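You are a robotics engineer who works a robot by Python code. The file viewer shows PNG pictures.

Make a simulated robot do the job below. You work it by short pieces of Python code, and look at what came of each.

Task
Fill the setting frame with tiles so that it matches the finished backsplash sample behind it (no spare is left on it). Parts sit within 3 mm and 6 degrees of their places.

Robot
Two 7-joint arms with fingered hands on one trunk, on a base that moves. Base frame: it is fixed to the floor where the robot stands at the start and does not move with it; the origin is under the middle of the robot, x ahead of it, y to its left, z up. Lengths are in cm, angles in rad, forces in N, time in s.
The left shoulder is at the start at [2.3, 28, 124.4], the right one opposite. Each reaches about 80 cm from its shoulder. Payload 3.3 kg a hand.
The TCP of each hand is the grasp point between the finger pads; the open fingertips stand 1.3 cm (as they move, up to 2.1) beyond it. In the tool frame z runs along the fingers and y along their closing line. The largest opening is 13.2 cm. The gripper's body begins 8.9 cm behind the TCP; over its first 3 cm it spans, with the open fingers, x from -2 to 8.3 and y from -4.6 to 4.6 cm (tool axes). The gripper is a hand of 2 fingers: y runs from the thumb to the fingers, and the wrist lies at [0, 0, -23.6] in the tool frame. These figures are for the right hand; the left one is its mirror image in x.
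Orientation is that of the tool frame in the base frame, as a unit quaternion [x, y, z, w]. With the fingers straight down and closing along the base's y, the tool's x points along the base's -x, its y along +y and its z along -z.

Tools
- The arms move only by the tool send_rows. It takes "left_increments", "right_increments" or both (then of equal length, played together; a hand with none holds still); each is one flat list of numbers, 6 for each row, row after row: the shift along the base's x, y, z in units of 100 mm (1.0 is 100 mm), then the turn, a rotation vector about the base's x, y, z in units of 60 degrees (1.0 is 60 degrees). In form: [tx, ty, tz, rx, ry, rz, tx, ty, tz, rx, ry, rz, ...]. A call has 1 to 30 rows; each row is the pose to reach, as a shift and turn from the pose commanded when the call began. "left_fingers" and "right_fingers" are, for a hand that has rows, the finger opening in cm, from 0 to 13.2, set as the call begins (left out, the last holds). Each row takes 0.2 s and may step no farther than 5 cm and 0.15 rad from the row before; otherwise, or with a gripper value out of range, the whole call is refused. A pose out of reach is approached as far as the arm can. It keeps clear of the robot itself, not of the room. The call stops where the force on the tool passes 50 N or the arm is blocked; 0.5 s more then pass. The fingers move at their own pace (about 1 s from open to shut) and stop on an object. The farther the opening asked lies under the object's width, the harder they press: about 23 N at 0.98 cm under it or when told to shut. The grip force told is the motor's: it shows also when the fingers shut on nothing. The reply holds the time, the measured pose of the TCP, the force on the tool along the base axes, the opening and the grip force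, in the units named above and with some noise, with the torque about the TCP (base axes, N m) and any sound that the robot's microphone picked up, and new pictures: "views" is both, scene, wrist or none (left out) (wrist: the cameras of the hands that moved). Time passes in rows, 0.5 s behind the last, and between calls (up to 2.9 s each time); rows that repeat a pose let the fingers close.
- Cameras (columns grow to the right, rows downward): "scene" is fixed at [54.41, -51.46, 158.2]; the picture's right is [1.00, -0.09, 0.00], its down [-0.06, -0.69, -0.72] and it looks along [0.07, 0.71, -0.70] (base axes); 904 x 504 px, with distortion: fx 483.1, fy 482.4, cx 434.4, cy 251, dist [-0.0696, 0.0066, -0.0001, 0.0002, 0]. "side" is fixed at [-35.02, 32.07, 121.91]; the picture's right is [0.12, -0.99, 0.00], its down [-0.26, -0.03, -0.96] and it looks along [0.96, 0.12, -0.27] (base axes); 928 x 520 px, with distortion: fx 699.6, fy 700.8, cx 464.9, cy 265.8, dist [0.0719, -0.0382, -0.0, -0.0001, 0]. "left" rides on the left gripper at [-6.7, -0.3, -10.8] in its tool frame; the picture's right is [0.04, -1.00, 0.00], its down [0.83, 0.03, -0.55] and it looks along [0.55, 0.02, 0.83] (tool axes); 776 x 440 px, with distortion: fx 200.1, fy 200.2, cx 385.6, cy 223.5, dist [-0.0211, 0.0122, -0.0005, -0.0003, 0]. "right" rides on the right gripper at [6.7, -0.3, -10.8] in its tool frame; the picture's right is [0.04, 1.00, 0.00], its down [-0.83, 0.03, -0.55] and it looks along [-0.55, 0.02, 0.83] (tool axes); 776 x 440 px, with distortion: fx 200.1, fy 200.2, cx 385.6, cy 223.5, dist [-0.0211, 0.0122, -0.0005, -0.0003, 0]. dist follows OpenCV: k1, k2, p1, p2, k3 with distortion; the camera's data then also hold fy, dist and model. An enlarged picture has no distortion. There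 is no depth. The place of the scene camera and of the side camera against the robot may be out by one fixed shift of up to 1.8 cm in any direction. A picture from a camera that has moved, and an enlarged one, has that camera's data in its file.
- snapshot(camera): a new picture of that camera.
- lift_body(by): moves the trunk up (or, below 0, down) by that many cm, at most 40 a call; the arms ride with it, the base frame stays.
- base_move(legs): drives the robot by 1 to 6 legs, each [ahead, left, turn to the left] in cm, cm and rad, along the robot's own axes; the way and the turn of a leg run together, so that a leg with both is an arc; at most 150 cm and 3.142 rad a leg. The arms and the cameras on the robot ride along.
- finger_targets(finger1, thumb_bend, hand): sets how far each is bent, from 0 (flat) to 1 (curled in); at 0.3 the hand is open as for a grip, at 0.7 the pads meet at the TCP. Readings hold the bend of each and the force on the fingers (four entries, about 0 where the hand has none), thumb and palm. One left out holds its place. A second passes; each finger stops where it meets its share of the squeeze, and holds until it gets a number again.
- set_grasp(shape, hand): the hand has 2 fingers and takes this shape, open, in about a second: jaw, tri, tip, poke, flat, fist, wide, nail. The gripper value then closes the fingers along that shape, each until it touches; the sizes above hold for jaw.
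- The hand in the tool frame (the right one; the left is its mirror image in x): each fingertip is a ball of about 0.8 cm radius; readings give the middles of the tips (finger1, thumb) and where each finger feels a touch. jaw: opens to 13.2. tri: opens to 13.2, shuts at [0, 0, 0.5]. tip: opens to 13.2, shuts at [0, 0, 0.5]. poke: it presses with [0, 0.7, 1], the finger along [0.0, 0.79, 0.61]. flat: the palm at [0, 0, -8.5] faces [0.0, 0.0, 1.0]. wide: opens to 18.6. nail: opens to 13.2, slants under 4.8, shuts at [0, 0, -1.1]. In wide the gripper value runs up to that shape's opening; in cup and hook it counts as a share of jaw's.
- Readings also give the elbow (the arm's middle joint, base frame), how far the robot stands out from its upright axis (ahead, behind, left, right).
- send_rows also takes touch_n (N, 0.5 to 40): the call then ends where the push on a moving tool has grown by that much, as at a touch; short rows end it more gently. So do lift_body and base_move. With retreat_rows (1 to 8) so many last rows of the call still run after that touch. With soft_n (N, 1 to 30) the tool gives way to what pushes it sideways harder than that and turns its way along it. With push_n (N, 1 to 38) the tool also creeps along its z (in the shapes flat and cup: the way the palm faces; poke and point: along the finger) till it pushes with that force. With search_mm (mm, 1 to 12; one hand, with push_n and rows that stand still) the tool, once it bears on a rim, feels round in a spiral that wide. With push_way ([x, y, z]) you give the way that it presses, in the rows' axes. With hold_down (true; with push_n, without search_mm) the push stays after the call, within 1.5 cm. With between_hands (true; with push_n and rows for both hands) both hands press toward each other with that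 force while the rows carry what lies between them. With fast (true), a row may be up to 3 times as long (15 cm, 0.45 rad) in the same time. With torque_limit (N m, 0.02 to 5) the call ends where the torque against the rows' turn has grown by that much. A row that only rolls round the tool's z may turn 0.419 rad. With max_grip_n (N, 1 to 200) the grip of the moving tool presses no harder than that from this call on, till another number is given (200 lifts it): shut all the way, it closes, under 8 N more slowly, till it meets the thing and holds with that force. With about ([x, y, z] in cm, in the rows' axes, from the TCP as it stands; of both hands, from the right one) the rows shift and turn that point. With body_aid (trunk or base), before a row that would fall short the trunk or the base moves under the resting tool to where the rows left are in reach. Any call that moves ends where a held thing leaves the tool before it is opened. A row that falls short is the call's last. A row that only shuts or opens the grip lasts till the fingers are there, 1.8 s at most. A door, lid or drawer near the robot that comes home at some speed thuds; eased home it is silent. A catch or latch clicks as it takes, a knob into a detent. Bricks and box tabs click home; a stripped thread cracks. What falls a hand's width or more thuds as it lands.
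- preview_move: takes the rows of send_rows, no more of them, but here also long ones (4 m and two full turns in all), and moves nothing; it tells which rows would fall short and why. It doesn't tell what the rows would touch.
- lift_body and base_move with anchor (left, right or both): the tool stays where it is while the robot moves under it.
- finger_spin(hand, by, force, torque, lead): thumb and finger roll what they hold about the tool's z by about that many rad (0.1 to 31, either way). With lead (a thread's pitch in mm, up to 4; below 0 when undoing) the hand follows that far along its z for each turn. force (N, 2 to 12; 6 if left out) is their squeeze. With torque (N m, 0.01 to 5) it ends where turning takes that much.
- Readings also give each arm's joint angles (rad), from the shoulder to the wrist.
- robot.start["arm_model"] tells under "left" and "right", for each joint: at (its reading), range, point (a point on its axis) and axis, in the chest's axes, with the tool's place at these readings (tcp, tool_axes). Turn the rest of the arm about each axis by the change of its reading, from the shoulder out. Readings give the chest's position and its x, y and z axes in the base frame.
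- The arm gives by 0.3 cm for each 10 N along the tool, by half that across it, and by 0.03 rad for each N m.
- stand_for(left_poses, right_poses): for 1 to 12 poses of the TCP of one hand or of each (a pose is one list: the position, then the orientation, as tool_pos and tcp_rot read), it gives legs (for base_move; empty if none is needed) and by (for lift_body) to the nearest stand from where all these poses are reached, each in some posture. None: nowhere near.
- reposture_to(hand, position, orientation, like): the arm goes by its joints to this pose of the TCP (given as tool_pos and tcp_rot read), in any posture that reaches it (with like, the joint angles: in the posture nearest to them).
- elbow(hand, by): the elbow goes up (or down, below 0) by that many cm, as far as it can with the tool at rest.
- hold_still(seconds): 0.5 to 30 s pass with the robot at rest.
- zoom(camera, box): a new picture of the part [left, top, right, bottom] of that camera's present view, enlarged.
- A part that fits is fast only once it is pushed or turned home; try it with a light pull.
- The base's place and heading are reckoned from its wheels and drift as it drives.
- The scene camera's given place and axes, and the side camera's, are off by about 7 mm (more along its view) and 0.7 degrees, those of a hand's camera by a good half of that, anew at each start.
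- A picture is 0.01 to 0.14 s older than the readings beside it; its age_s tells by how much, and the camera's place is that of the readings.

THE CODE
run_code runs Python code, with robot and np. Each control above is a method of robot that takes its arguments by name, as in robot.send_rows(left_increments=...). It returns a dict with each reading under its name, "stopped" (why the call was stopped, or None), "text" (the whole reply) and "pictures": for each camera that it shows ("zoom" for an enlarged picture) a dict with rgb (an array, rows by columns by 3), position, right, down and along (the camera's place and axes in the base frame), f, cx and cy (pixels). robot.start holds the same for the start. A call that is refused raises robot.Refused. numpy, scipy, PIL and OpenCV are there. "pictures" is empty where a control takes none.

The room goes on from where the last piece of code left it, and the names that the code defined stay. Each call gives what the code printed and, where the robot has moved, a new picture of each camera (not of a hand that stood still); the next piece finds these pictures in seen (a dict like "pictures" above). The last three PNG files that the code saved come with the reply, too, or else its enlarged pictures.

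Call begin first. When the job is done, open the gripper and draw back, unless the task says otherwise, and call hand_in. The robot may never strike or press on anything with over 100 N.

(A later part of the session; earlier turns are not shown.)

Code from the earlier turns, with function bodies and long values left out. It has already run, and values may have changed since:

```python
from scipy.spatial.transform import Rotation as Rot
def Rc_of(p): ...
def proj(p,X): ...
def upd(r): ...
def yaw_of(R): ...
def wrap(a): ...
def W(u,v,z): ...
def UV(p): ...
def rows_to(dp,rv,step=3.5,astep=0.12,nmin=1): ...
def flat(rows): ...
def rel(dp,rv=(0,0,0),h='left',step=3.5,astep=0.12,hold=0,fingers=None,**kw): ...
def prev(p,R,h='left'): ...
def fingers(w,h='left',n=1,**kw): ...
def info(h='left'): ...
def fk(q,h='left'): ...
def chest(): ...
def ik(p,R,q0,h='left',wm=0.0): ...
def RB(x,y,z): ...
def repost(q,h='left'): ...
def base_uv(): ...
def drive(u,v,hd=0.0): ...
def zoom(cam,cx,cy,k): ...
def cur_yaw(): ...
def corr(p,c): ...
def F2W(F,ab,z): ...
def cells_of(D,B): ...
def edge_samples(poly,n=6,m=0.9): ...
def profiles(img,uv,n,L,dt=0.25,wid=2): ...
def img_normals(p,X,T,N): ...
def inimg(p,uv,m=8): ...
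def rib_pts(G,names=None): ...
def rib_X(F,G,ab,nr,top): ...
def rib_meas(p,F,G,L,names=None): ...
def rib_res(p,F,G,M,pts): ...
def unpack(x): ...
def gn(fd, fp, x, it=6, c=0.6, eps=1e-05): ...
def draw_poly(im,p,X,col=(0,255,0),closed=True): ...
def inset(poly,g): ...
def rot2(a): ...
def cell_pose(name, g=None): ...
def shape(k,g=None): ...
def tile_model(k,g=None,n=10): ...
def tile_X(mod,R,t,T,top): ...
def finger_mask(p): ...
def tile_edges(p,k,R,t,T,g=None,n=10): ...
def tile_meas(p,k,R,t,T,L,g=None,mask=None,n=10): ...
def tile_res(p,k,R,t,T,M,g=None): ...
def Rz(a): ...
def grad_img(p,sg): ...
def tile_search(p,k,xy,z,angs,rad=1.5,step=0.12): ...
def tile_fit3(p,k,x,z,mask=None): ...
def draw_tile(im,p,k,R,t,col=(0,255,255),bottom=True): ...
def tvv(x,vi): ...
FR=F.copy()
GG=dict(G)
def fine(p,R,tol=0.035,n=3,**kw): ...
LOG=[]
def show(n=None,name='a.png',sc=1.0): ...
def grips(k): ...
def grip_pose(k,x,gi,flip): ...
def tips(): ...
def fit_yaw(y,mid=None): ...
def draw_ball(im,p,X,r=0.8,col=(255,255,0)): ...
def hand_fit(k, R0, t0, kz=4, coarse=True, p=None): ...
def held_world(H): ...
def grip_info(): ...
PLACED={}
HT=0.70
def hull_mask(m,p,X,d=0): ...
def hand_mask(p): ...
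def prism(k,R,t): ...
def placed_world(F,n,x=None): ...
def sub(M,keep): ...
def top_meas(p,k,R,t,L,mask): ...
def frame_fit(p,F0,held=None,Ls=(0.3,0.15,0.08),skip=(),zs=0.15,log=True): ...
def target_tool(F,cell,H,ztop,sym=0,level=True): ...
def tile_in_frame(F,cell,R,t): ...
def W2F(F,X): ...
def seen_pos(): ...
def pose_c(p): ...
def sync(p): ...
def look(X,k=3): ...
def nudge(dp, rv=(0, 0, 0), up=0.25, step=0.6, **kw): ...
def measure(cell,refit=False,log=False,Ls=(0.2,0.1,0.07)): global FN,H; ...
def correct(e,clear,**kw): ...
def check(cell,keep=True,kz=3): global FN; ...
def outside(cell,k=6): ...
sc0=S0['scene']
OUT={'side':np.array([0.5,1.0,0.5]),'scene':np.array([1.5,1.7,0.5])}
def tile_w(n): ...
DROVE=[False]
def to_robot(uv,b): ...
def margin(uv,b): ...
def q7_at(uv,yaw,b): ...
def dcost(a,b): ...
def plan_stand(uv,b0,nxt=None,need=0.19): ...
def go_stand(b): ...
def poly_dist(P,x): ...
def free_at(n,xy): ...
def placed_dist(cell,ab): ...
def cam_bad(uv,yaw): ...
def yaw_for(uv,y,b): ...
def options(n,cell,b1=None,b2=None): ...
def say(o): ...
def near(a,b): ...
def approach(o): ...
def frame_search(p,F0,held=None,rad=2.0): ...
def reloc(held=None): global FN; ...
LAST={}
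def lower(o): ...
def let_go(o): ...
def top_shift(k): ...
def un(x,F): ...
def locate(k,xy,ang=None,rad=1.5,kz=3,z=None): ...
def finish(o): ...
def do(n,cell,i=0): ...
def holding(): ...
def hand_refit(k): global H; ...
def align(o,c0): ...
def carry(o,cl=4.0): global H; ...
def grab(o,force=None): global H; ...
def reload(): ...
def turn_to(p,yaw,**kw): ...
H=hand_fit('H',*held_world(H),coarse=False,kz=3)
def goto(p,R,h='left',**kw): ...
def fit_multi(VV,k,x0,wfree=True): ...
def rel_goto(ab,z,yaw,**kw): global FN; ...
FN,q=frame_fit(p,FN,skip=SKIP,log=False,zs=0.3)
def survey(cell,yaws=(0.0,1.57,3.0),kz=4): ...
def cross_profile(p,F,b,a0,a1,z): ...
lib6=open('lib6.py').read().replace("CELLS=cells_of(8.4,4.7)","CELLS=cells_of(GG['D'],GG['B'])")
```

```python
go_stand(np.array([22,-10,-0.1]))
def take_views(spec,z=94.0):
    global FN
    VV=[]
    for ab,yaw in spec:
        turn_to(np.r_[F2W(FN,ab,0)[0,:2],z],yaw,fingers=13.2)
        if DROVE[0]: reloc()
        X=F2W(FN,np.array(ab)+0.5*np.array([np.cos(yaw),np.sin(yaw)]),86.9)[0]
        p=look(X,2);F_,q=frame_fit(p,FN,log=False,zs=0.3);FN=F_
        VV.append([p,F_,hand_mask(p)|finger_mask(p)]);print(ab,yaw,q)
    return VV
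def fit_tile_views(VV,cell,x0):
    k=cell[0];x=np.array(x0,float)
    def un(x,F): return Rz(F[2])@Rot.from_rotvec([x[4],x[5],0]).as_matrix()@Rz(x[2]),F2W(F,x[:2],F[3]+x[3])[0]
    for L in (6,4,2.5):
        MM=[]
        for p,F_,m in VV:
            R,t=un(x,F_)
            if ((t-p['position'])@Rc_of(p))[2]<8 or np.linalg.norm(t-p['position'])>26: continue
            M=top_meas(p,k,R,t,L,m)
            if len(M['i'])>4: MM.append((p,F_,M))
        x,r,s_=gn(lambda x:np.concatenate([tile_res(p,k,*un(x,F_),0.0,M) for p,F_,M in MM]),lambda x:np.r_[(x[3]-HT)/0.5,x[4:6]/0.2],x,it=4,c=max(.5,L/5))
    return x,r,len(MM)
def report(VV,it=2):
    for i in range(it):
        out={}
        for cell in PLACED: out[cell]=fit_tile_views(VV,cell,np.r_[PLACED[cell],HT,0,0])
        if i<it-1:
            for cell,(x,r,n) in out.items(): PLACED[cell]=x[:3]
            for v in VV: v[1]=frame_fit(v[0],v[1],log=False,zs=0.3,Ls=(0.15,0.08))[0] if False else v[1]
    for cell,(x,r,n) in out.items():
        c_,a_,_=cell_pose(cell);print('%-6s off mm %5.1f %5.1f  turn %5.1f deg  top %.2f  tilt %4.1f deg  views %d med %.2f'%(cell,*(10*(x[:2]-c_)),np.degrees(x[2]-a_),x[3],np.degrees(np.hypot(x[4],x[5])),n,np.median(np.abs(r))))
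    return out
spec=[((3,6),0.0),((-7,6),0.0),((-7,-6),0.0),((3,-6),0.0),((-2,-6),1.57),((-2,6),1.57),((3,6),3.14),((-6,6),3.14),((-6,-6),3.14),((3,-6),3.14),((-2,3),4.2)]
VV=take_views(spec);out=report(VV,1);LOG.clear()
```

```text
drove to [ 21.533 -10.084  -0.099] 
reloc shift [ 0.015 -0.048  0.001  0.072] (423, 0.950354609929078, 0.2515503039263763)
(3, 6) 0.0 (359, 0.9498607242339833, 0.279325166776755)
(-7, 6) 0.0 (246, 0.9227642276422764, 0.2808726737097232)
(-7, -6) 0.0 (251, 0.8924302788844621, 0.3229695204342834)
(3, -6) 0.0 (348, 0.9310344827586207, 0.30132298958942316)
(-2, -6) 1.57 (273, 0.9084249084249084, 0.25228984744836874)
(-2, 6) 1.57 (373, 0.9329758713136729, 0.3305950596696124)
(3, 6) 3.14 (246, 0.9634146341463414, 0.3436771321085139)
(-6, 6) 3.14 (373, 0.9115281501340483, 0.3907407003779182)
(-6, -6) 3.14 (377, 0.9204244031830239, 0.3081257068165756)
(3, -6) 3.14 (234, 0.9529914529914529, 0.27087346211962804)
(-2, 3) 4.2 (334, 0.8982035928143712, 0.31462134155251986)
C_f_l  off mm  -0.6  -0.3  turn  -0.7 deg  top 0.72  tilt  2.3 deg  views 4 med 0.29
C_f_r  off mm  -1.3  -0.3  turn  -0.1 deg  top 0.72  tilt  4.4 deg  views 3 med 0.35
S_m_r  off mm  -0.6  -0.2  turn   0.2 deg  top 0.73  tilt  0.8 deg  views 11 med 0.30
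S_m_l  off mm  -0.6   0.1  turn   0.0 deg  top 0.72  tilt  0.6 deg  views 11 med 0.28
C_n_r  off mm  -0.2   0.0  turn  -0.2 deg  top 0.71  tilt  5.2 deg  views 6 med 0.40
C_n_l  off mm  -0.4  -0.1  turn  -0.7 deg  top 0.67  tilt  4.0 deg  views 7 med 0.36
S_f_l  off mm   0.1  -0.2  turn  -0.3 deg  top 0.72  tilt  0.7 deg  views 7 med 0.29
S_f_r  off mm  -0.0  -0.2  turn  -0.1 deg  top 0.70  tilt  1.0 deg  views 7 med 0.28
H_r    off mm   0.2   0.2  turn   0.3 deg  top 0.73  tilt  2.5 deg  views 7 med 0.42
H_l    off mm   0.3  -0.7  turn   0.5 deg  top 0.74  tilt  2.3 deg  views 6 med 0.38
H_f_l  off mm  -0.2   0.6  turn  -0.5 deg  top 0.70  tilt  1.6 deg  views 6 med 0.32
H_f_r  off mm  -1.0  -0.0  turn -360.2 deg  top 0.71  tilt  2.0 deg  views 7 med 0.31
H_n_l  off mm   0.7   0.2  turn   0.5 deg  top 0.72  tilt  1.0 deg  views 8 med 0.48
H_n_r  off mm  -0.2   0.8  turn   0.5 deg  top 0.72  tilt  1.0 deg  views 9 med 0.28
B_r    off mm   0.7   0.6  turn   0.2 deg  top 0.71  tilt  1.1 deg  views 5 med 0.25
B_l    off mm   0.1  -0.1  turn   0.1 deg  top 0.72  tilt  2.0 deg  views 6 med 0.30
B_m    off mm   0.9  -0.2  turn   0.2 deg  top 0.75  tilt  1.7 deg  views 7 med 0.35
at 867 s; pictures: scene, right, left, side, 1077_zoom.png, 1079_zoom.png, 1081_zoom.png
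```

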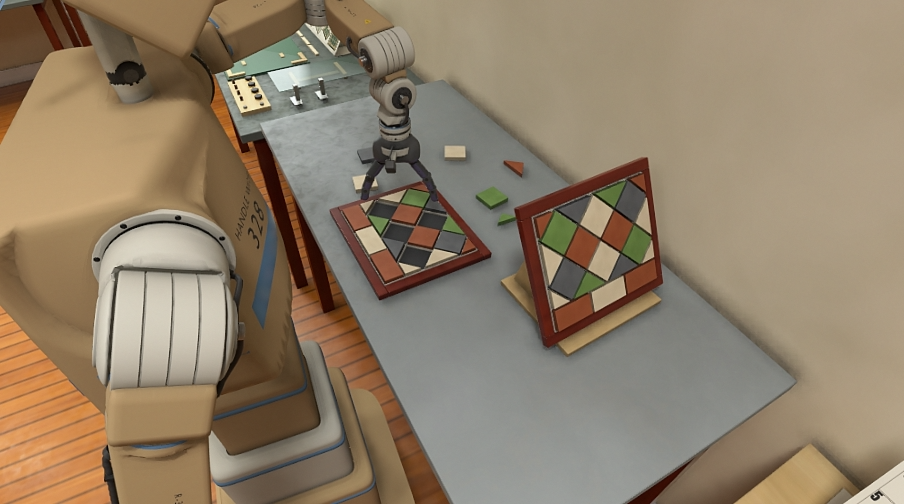

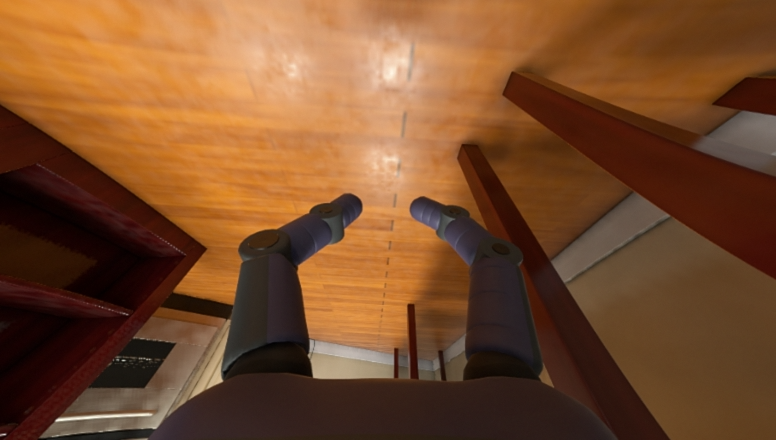

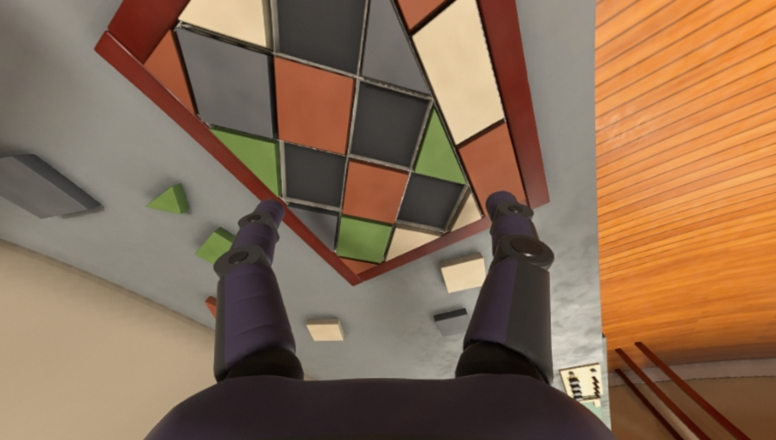

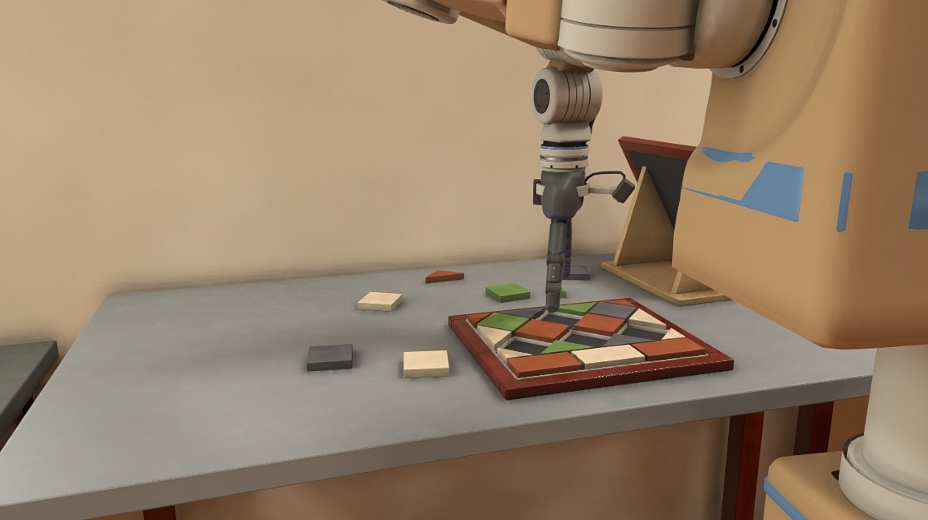

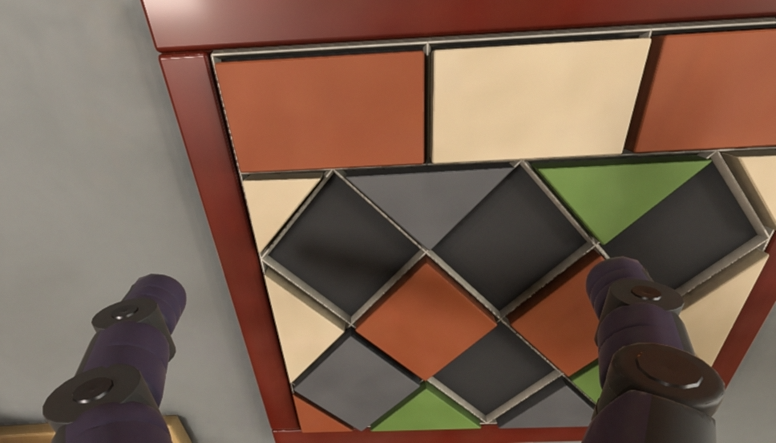

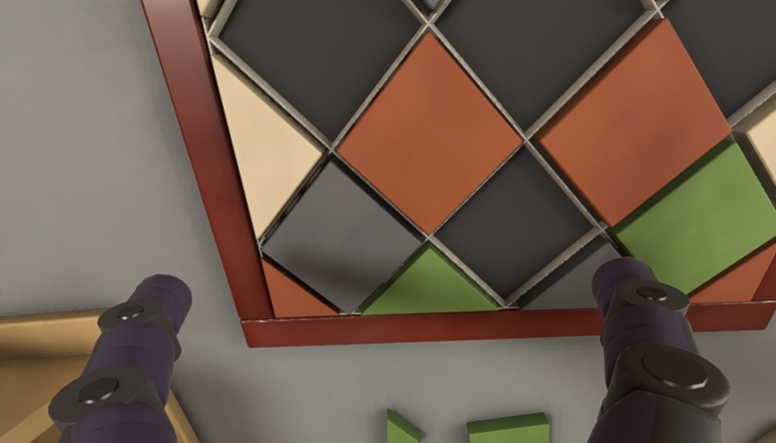

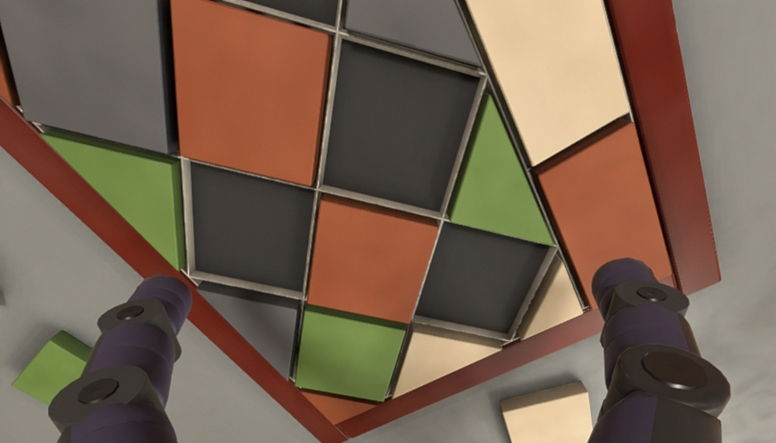

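```python
for cell,(x,r,n) in out.items(): PLACED[cell]=x[:3]
lib19=r'''
def high_align(o):
    global H
    carry(o);cell=o['cell'];k=cell[0]
    fingers(0,n=3,max_grip_n=3);grip_info();holding()
    H=hand_fit(k,*held_world(H),coarse=False,kz=3);hand_refit(k)
    for i in range(6):
        e=measure(cell,log=False)
        if np.abs(e[:2]).max()<0.04 and abs(e[2])<0.5 and 0.72<e[3]<0.92: break
        correct(e,0.84,up=0.3);holding()
    o['e']=e;grip_info();measure(cell,log=True)
    return e
'''
open('lib19.py','w').write(lib19);exec(lib19)
o=options('cS1','S_n_m')[0];say(o);approach(o);grab(o);high_align(o);show(2)
```

```text
cS1 S_n_m cost 5.57 gi 0 yaw 1.38 -> 0.79 free 5.4 pd [-0.34 -0.33] q7 [-0.8 -0.9] b1 [22. -7.  0.] 0.27 b2 [22. -7.  0.]
drove to [22.353 -6.431 -0.001] 
locate S [59.34  25.741] z 86.03 ang -0.195 q 1.00 0.005
locate S [59.207 25.691] z 86.00 ang -0.194 q 1.00 0.007
locate S [59.191 25.785] z 85.89 ang -0.195 q 1.00 0.006
grip off (tool) [-0.047 -0.055] top at tool z 0.46 [[-0.17, 4.63, 1.36], None]
w 5.04 gf 5.6 [5.3, 0.0, 0.0, 0.0, 5.3, 0.1] tips [[0.01, 3.4, 0.51], [0.03, -3.43, 0.48]] touch [[0.05, 2.81, 0.56], [0.06, -2.69, 0.47]] F [0.8, -0.4, -1.3]
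held S t(tool) [-0.038  0.114  0.529] tilt(tool) deg [ 0.1  1.2 -0. ] dyaw 0.000 q 0.91 0.003
reloc shift [-0.157  0.039 -0.001  0.006] (299, 0.9665551839464883, 0.35006346897154117)
  in-hand shift [ 0.054 -0.008] 0.4 deg q 0.88
  err a,b,deg,clear [ 0.033  0.11  -0.18   2.156] fit 201 0.96
  err a,b,deg,clear [ 0.033 -0.076 -0.223  1.162] fit 188 0.94
  err a,b,deg,clear [-0.078  0.028  0.332  1.122] fit 190 0.94
  err a,b,deg,clear [ 0.087  0.009 -0.192  1.078] fit 189 0.97
  err a,b,deg,clear [ 0.009 -0.023  0.335  1.25 ] fit 188 0.95
w 5.09 gf 3.4 [3.3, 0.1, 0.0, 0.0, 3.3, 0.0] tips [[-0.02, 3.52, 0.52], [0.03, -3.43, 0.48]] touch [[-0.02, 2.8, 0.44], [0.04, -2.75, 0.54]] F [0.3, 0.3, -0.9]
held S t(tool) [-0.072  0.129  0.482] tilt(tool) deg [-0.   0.6  0. ] dyaw -0.000 q 0.90 0.006
  err a,b,deg,clear [0.019 0.006 0.17  1.294] fit 187 0.94
  err a,b,deg,clear [-0.025 -0.036  0.125  0.809] fit 185 0.94
w 5.15 gf 3.0 [3.5, 0.1, 0.1, 0.1, 2.8, 0.1] tips [[-0.02, 3.52, 0.52], [0.03, -3.43, 0.48]] touch [[-0.08, 3.01, 0.73], [-0.07, -2.58, 0.4]] F [0.1, -0.3, -0.3]
  err a,b,deg,clear [-0.026 -0.036  0.127  0.808] fit 185 0.96
at 896 s; pictures: scene, right, left, side, a.png
```

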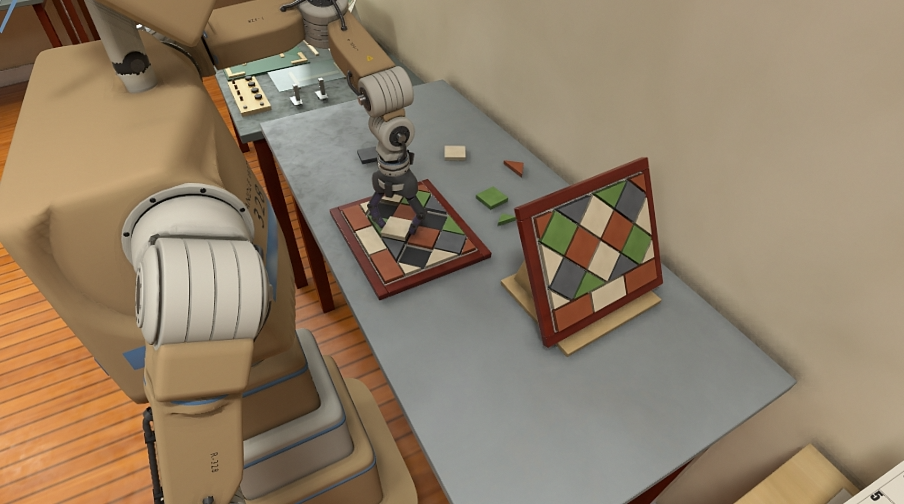

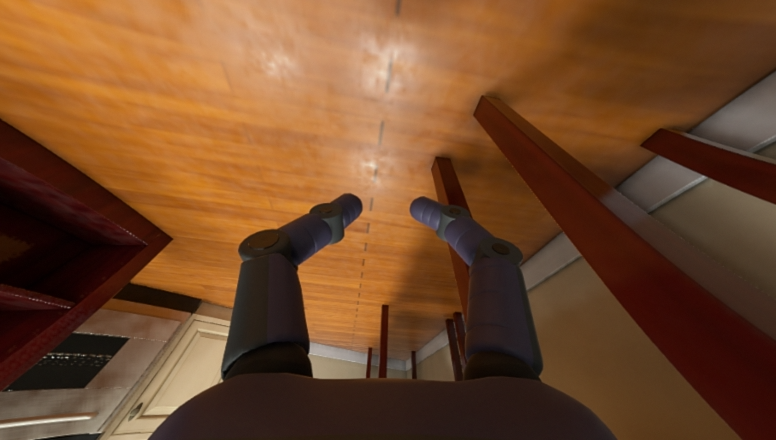

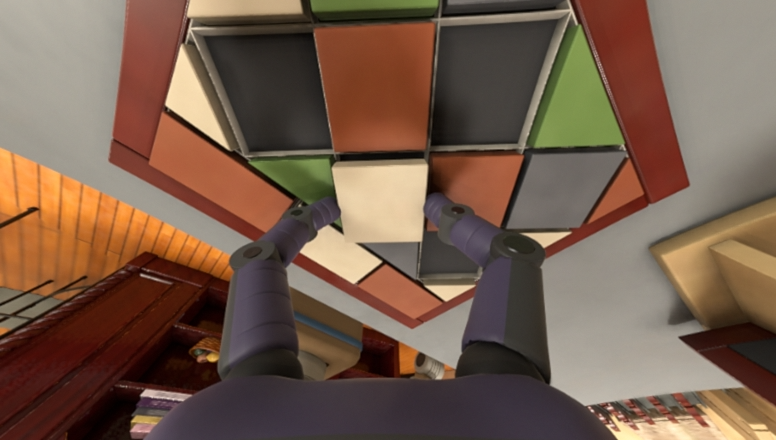

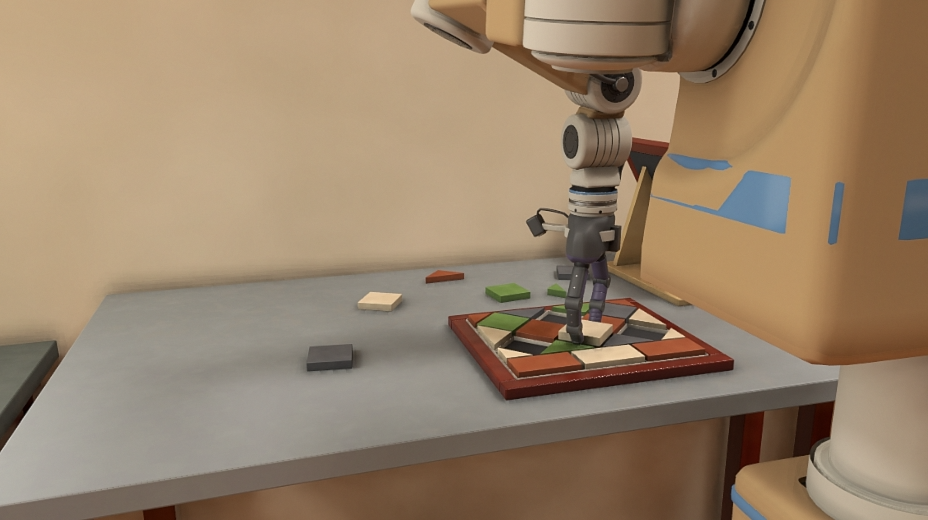

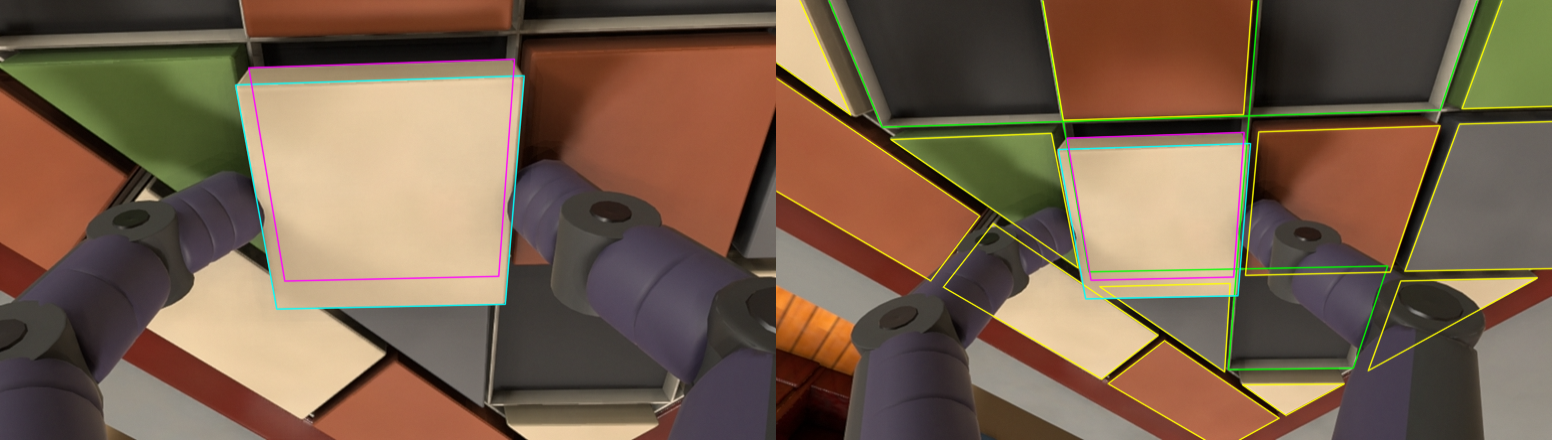

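```python
let_go(o);outside('S_n_m');show(sc=0.75)
```

```text
check S_n_m a,b,deg [-0.044 -0.025  0.697] q 0.88 med 0.015
at 898 s; pictures: scene, left, side, a.png
```

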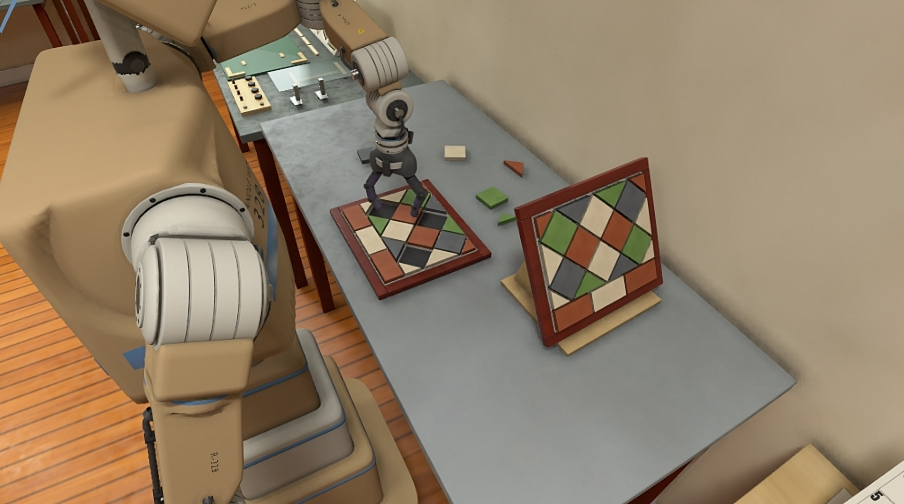

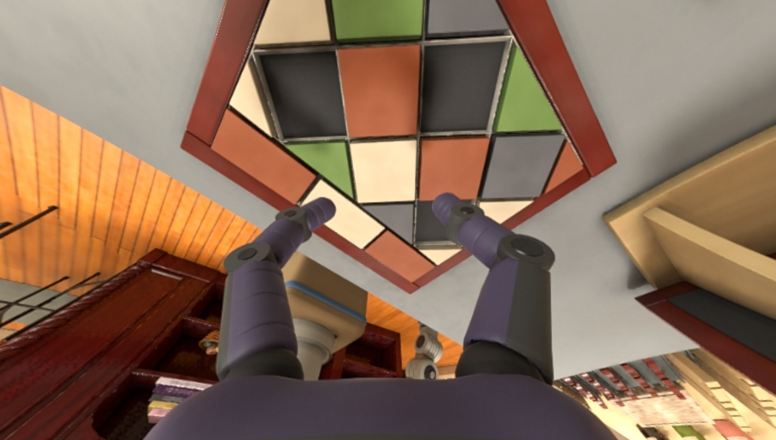

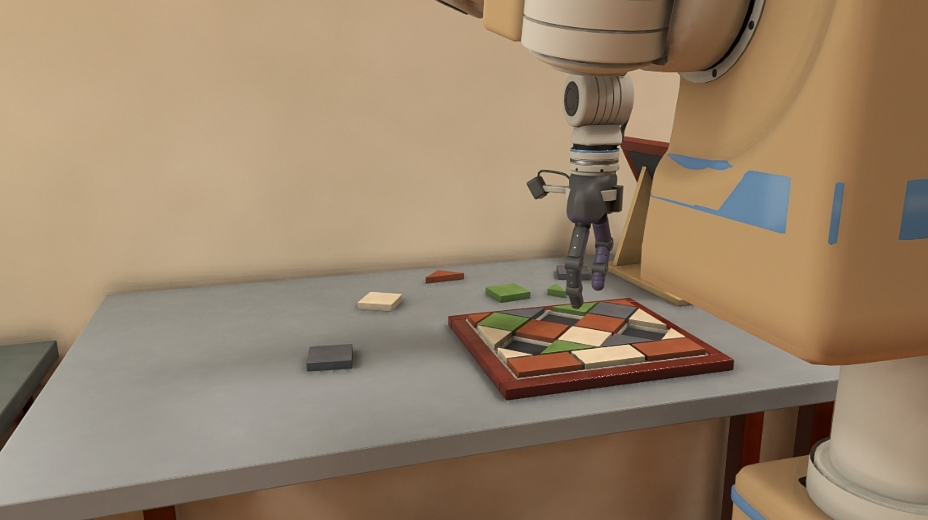

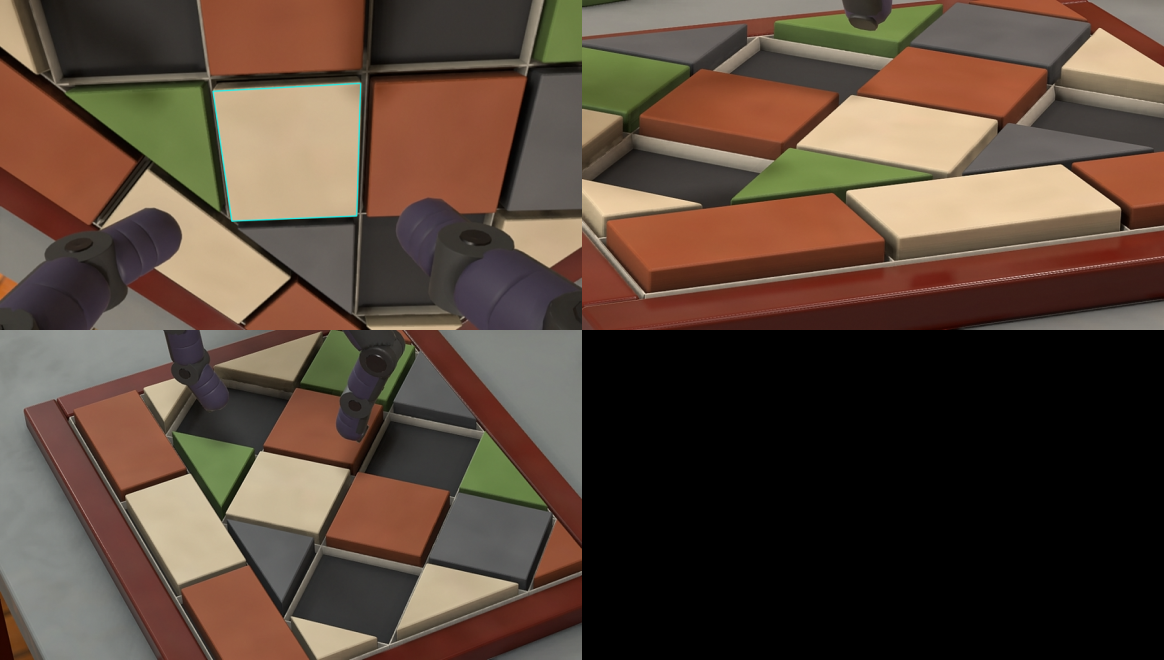

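```python
lib19=lib19.replace("0.72<e[3]<0.92","0.78<e[3]<0.97").replace("correct(e,0.84","correct(e,0.88").replace("for i in range(6)","for i in range(8)")+r'''
def do_high(n,cell,i=0):
    o=options(n,cell)[i];say(o);LAST['o']=o;approach(o);grab(o);e=high_align(o);e=measure(cell)
    if np.abs(e[:2]).max()>0.06 or abs(e[2])>0.7: raise RuntimeError('not aligned')
    let_go(o)
'''
open('lib19.py','w').write(lib19);exec(lib19)
do_high('kS1','S_n_l');show(2,sc=0.75)
```

```text
kS1 S_n_l cost 5.51 gi 1 yaw 3.02 -> 2.37 free 12.4 pd [-0.35 -0.34] q7 [0.4 0.6] b1 [22.346 -6.45  -0.001] 0.21 b2 [22.346 -6.45  -0.001]
locate S [64.855 36.851] z 86.05 ang -0.127 q 0.86 0.009
locate S [64.737 36.849] z 86.07 ang -0.128 q 0.98 0.006
locate S [64.747 36.775] z 86.01 ang -0.127 q 0.96 0.007
grip off (tool) [0.061 0.018] top at tool z 0.48 [[-0.08, 3.01, 0.73], [-0.07, -2.58, 0.4]]
w 4.99 gf 6.2 [5.3, 0.0, 0.1, 0.0, 5.3, 0.0] tips [[0.03, 3.47, 0.46], [0.03, -3.26, 0.52]] touch [[0.0, 2.94, 0.54], [-0.03, -2.6, 0.48]] F [0.3, -0.3, -1.2]
held S t(tool) [0.007 0.183 0.498] tilt(tool) deg [ 0.   0.7 -0. ] dyaw 0.006 q 0.83 0.004
  in-hand shift [0.01  0.023] -0.6 deg q 0.84
  err a,b,deg,clear [-0.063  0.014  0.207  2.221] fit 185 0.93
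  err a,b,deg,clear [-0.056 -0.037 -0.316  1.185] fit 172 0.90
  err a,b,deg,clear [0.065 0.056 0.195 1.143] fit 169 0.92
  err a,b,deg,clear [ 0.026 -0.015  0.19   1.149] fit 168 0.91
w 5.07 gf 3.1 [3.6, 0.1, 0.0, 0.0, 3.5, 0.0] tips [[0.03, 3.47, 0.46], [0.03, -3.26, 0.52]] touch [[-0.1, 2.94, 0.49], [0.0, -2.61, 0.52]] F [0.1, 0.0, -1.5]
held S t(tool) [0.029 0.23  0.569] tilt(tool) deg [ 0.   0.3 -0. ] dyaw -0.005 q 0.83 0.003
  err a,b,deg,clear [ 0.018 -0.067 -0.055  1.079] fit 174 0.89
  err a,b,deg,clear [-0.041 -0.026 -0.035  0.821] fit 172 0.91
  err a,b,deg,clear [ 0.009 -0.012 -0.055  0.883] fit 173 0.89
w 5.09 gf 3.3 [3.2, 0.0, 0.0, 0.0, 3.2, 0.0] tips [[0.03, 3.47, 0.46], [0.03, -3.34, 0.47]] touch [[-0.02, 2.88, 0.53], [-0.03, -2.67, 0.47]] F [0.1, -0.3, -1.7]
  err a,b,deg,clear [ 0.01  -0.013 -0.056  0.882] fit 173 0.89
  err a,b,deg,clear [ 0.009 -0.013 -0.056  0.883] fit 173 0.89
check S_n_l a,b,deg [ 0.081 -0.061  0.092] q 0.79 med 0.007
at 926 s; pictures: scene, left, side, a.png
```

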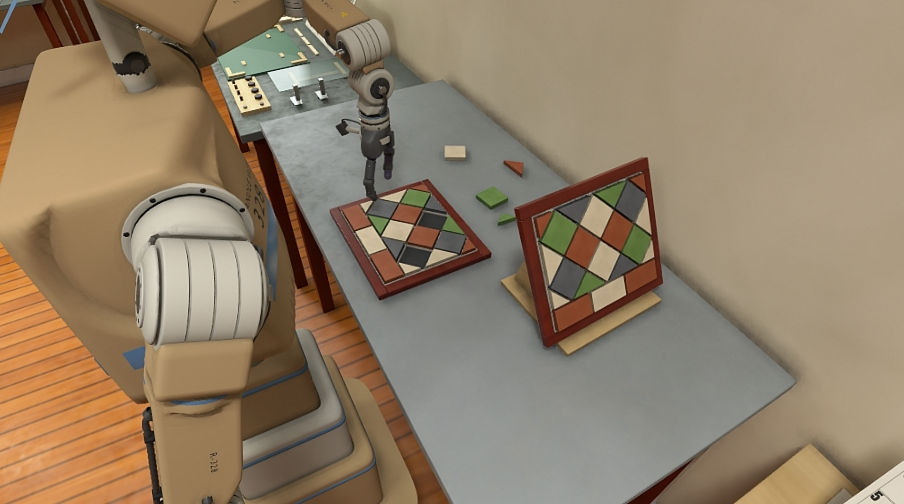

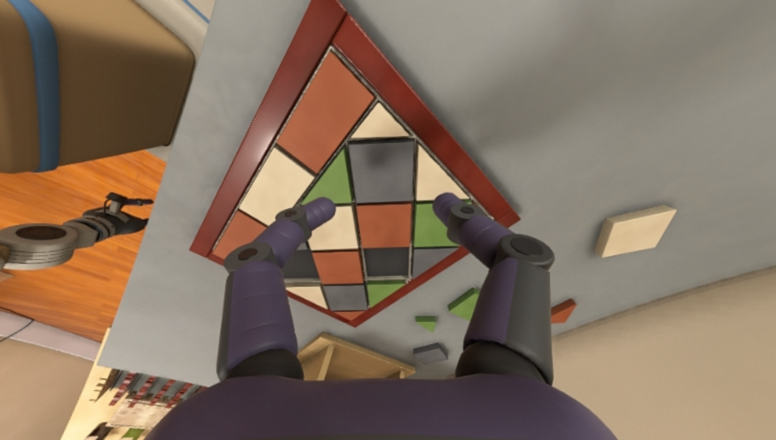

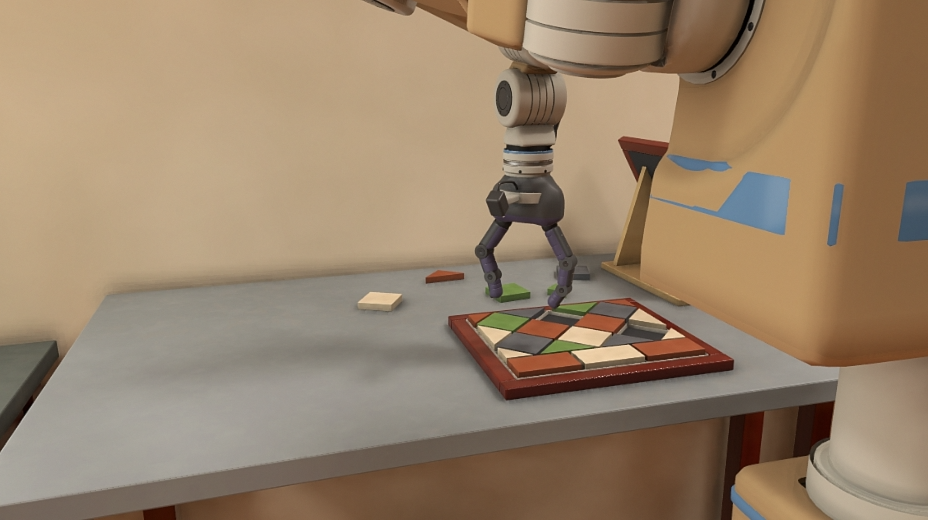

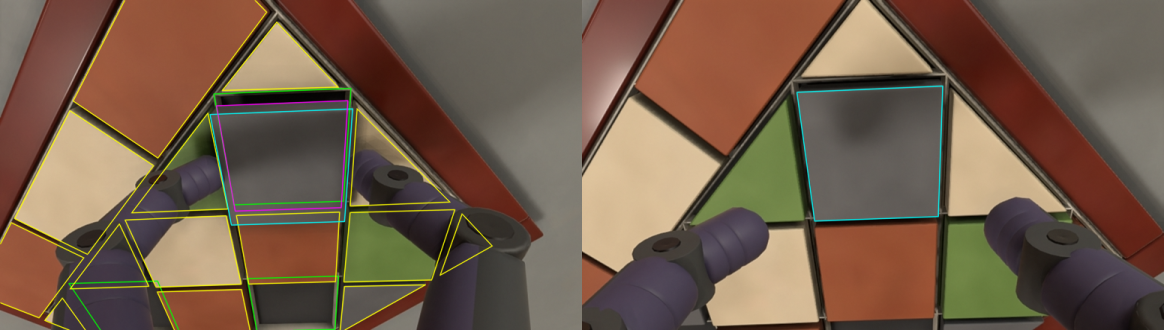

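```python
do_high('cS2','S_f_m');show(2,sc=0.75)
```

```text
cS2 S_f_m cost 5.57 gi 0 yaw 2.65 -> 2.36 free 10.0 pd [-0.24 -0.28] q7 [0.6 0.9] b1 [22.  23.  -0.7] 0.21 b2 [22.  23.  -0.7]
drove to [21.749 22.609 -0.707] 
locate S [85.209 27.096] z 86.06 ang 1.078 q 1.00 0.006
locate S [85.191 27.016] z 85.94 ang 1.079 q 1.00 0.006
locate S [85.313 26.989] z 86.11 ang 1.077 q 1.00 0.005
grip off (tool) [-0.049  0.067] top at tool z 0.45 [[0.23, 4.78, 1.54], None]
w 5.09 gf 5.9 [5.7, 0.0, 0.0, 0.0, 5.7, 0.0] tips [[-0.04, 3.51, 0.5], [0.0, -3.17, 0.34]] touch [[0.02, 3.0, 0.45], [0.0, -2.5, 0.54]] F [-0.3, -0.1, -1.0]
held S t(tool) [-0.023  0.264  0.49 ] tilt(tool) deg [-0.   0.7 -0. ] dyaw 0.001 q 0.87 0.007
reloc shift [ 0.003 -0.213  0.002  0.094] (276, 0.9710144927536232, 0.22893972801699278)
  in-hand shift [ 0.009 -0.003] 0.0 deg q 0.86
  err a,b,deg,clear [-0.045  0.008  0.3    2.188] fit 146 0.99
  err a,b,deg,clear [ 0.002 -0.005 -0.18   1.216] fit 149 0.95
w 5.14 gf 2.7 [3.5, 0.0, 0.0, 0.0, 3.5, 0.0] tips [[-0.02, 3.67, 0.51], [0.05, -3.25, 0.54]] touch [[0.03, 2.89, 0.41], [0.08, -2.54, 0.37]] F [0.2, -0.2, -1.9]
held S t(tool) [-0.357  0.23   0.436] tilt(tool) deg [-0.  -0.2  0. ] dyaw -0.002 q 0.53 0.002
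  err a,b,deg,clear [-0.222  0.256 -0.315  1.243] fit 153 0.95
  err a,b,deg,clear [ 0.016 -0.041  0.164  0.829] fit 147 0.97
  err a,b,deg,clear [ 0.028 -0.016  0.189  0.913] fit 146 0.95
w 5.07 gf 2.8 [3.1, 0.0, 0.0, 0.0, 3.1, 0.0] tips [[-0.02, 3.67, 0.51], [0.05, -3.25, 0.54]] touch [[-0.01, 2.94, 0.53], [-0.01, -2.6, 0.46]] F [-0.5, -0.7, -1.8]
  err a,b,deg,clear [ 0.027 -0.012  0.2    0.916] fit 146 0.95
  err a,b,deg,clear [ 0.028 -0.012  0.195  0.916] fit 146 0.95
check S_f_m a,b,deg [ 0.059 -0.111  0.46 ] q 0.36 med 0.043
at 956 s; pictures: scene, right, left, side, a.png
```

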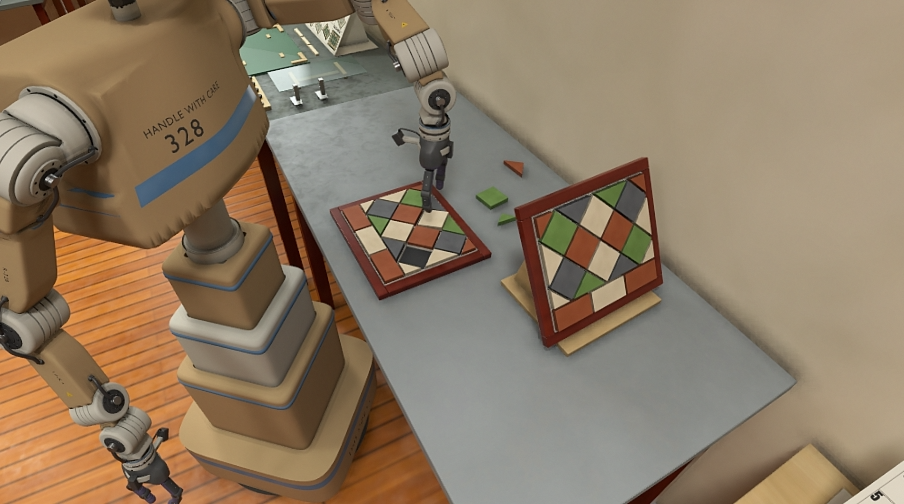

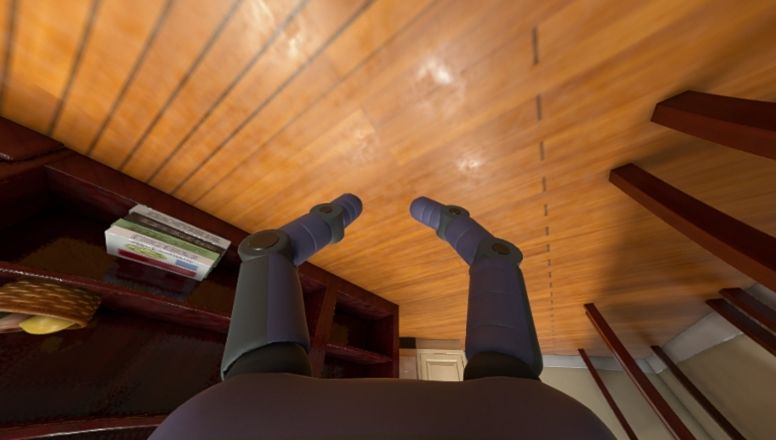

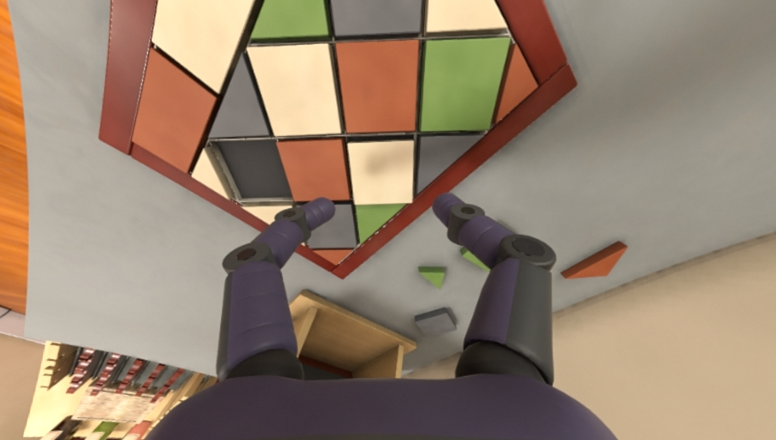

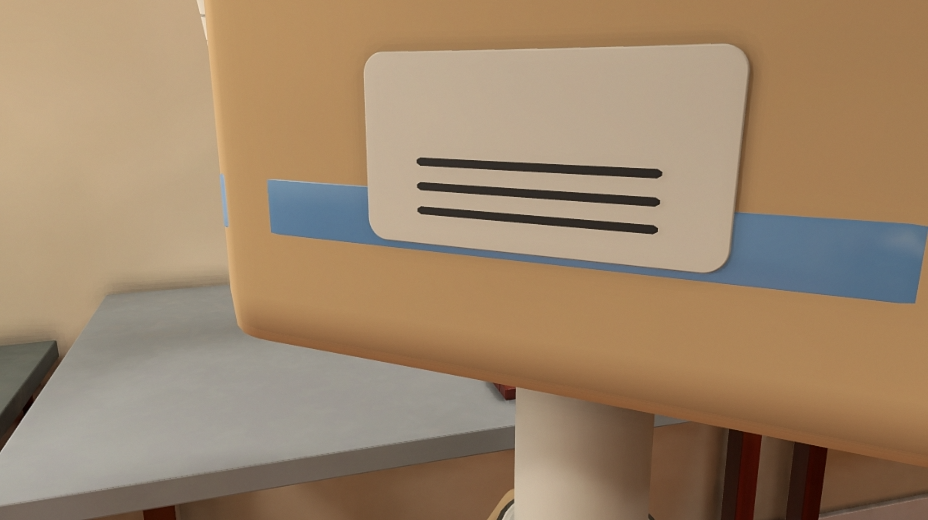

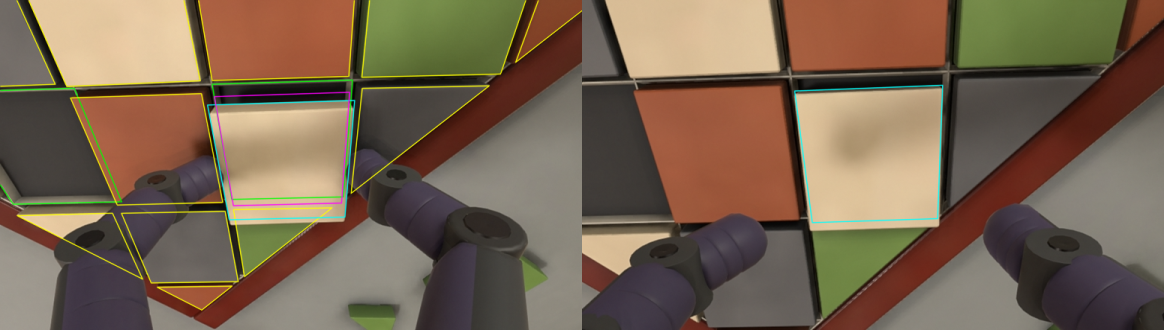

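```python
cell='S_f_m';c_,a_,_=cell_pose(cell);PLACED.pop(cell);SKIP=(cell,);VV=[]
for yaw in (2.36,0.79,-0.6):
    d=-2.0*np.array([np.cos(yaw),np.sin(yaw)]);X=F2W(FN,c_,FN[3]+HT)[0]
    turn_to(np.r_[F2W(FN,c_+d,0)[0,:2],91.5],yaw,fingers=12)
    p=look(X,2);F_,q=frame_fit(p,FN,skip=SKIP,log=False,zs=0.3);VV.append((look(X,4),F_))
x,r,P=fit_multi(VV,'S',np.r_[c_+[0.15,-0.15],a_,HT+0.27,-0.07,-0.07,0,0]);print(x[:2]-c_,np.degrees(x[2]-a_),'z',x[3],'tilt',np.degrees(x[4:6]),np.median(np.abs(r)))
for p,F_ in VV:
    im=p['rgb'].copy();draw_tile(im,p,'S',Rz(F_[2])@Rot.from_rotvec([x[4],x[5],0]).as_matrix()@Rz(x[2]),F2W(F_,x[:2],F_[3]+x[3])[0],bottom=False);LOG.append(im)
xS=x.copy();uv=proj(sc0,F2W(FR,c_,86.5)+OUT['scene'])[0];LOG.append(zoom('scene',uv[0],uv[1],6)['rgb']);show(sc=0.75)
```

```text
[ 0.11  -0.224] 0.7105573040998258 z 0.9934600973528168 tilt [-3.972 -4.87 ] 0.2839920418841375
at 964 s; pictures: scene, left, side, a.png
```

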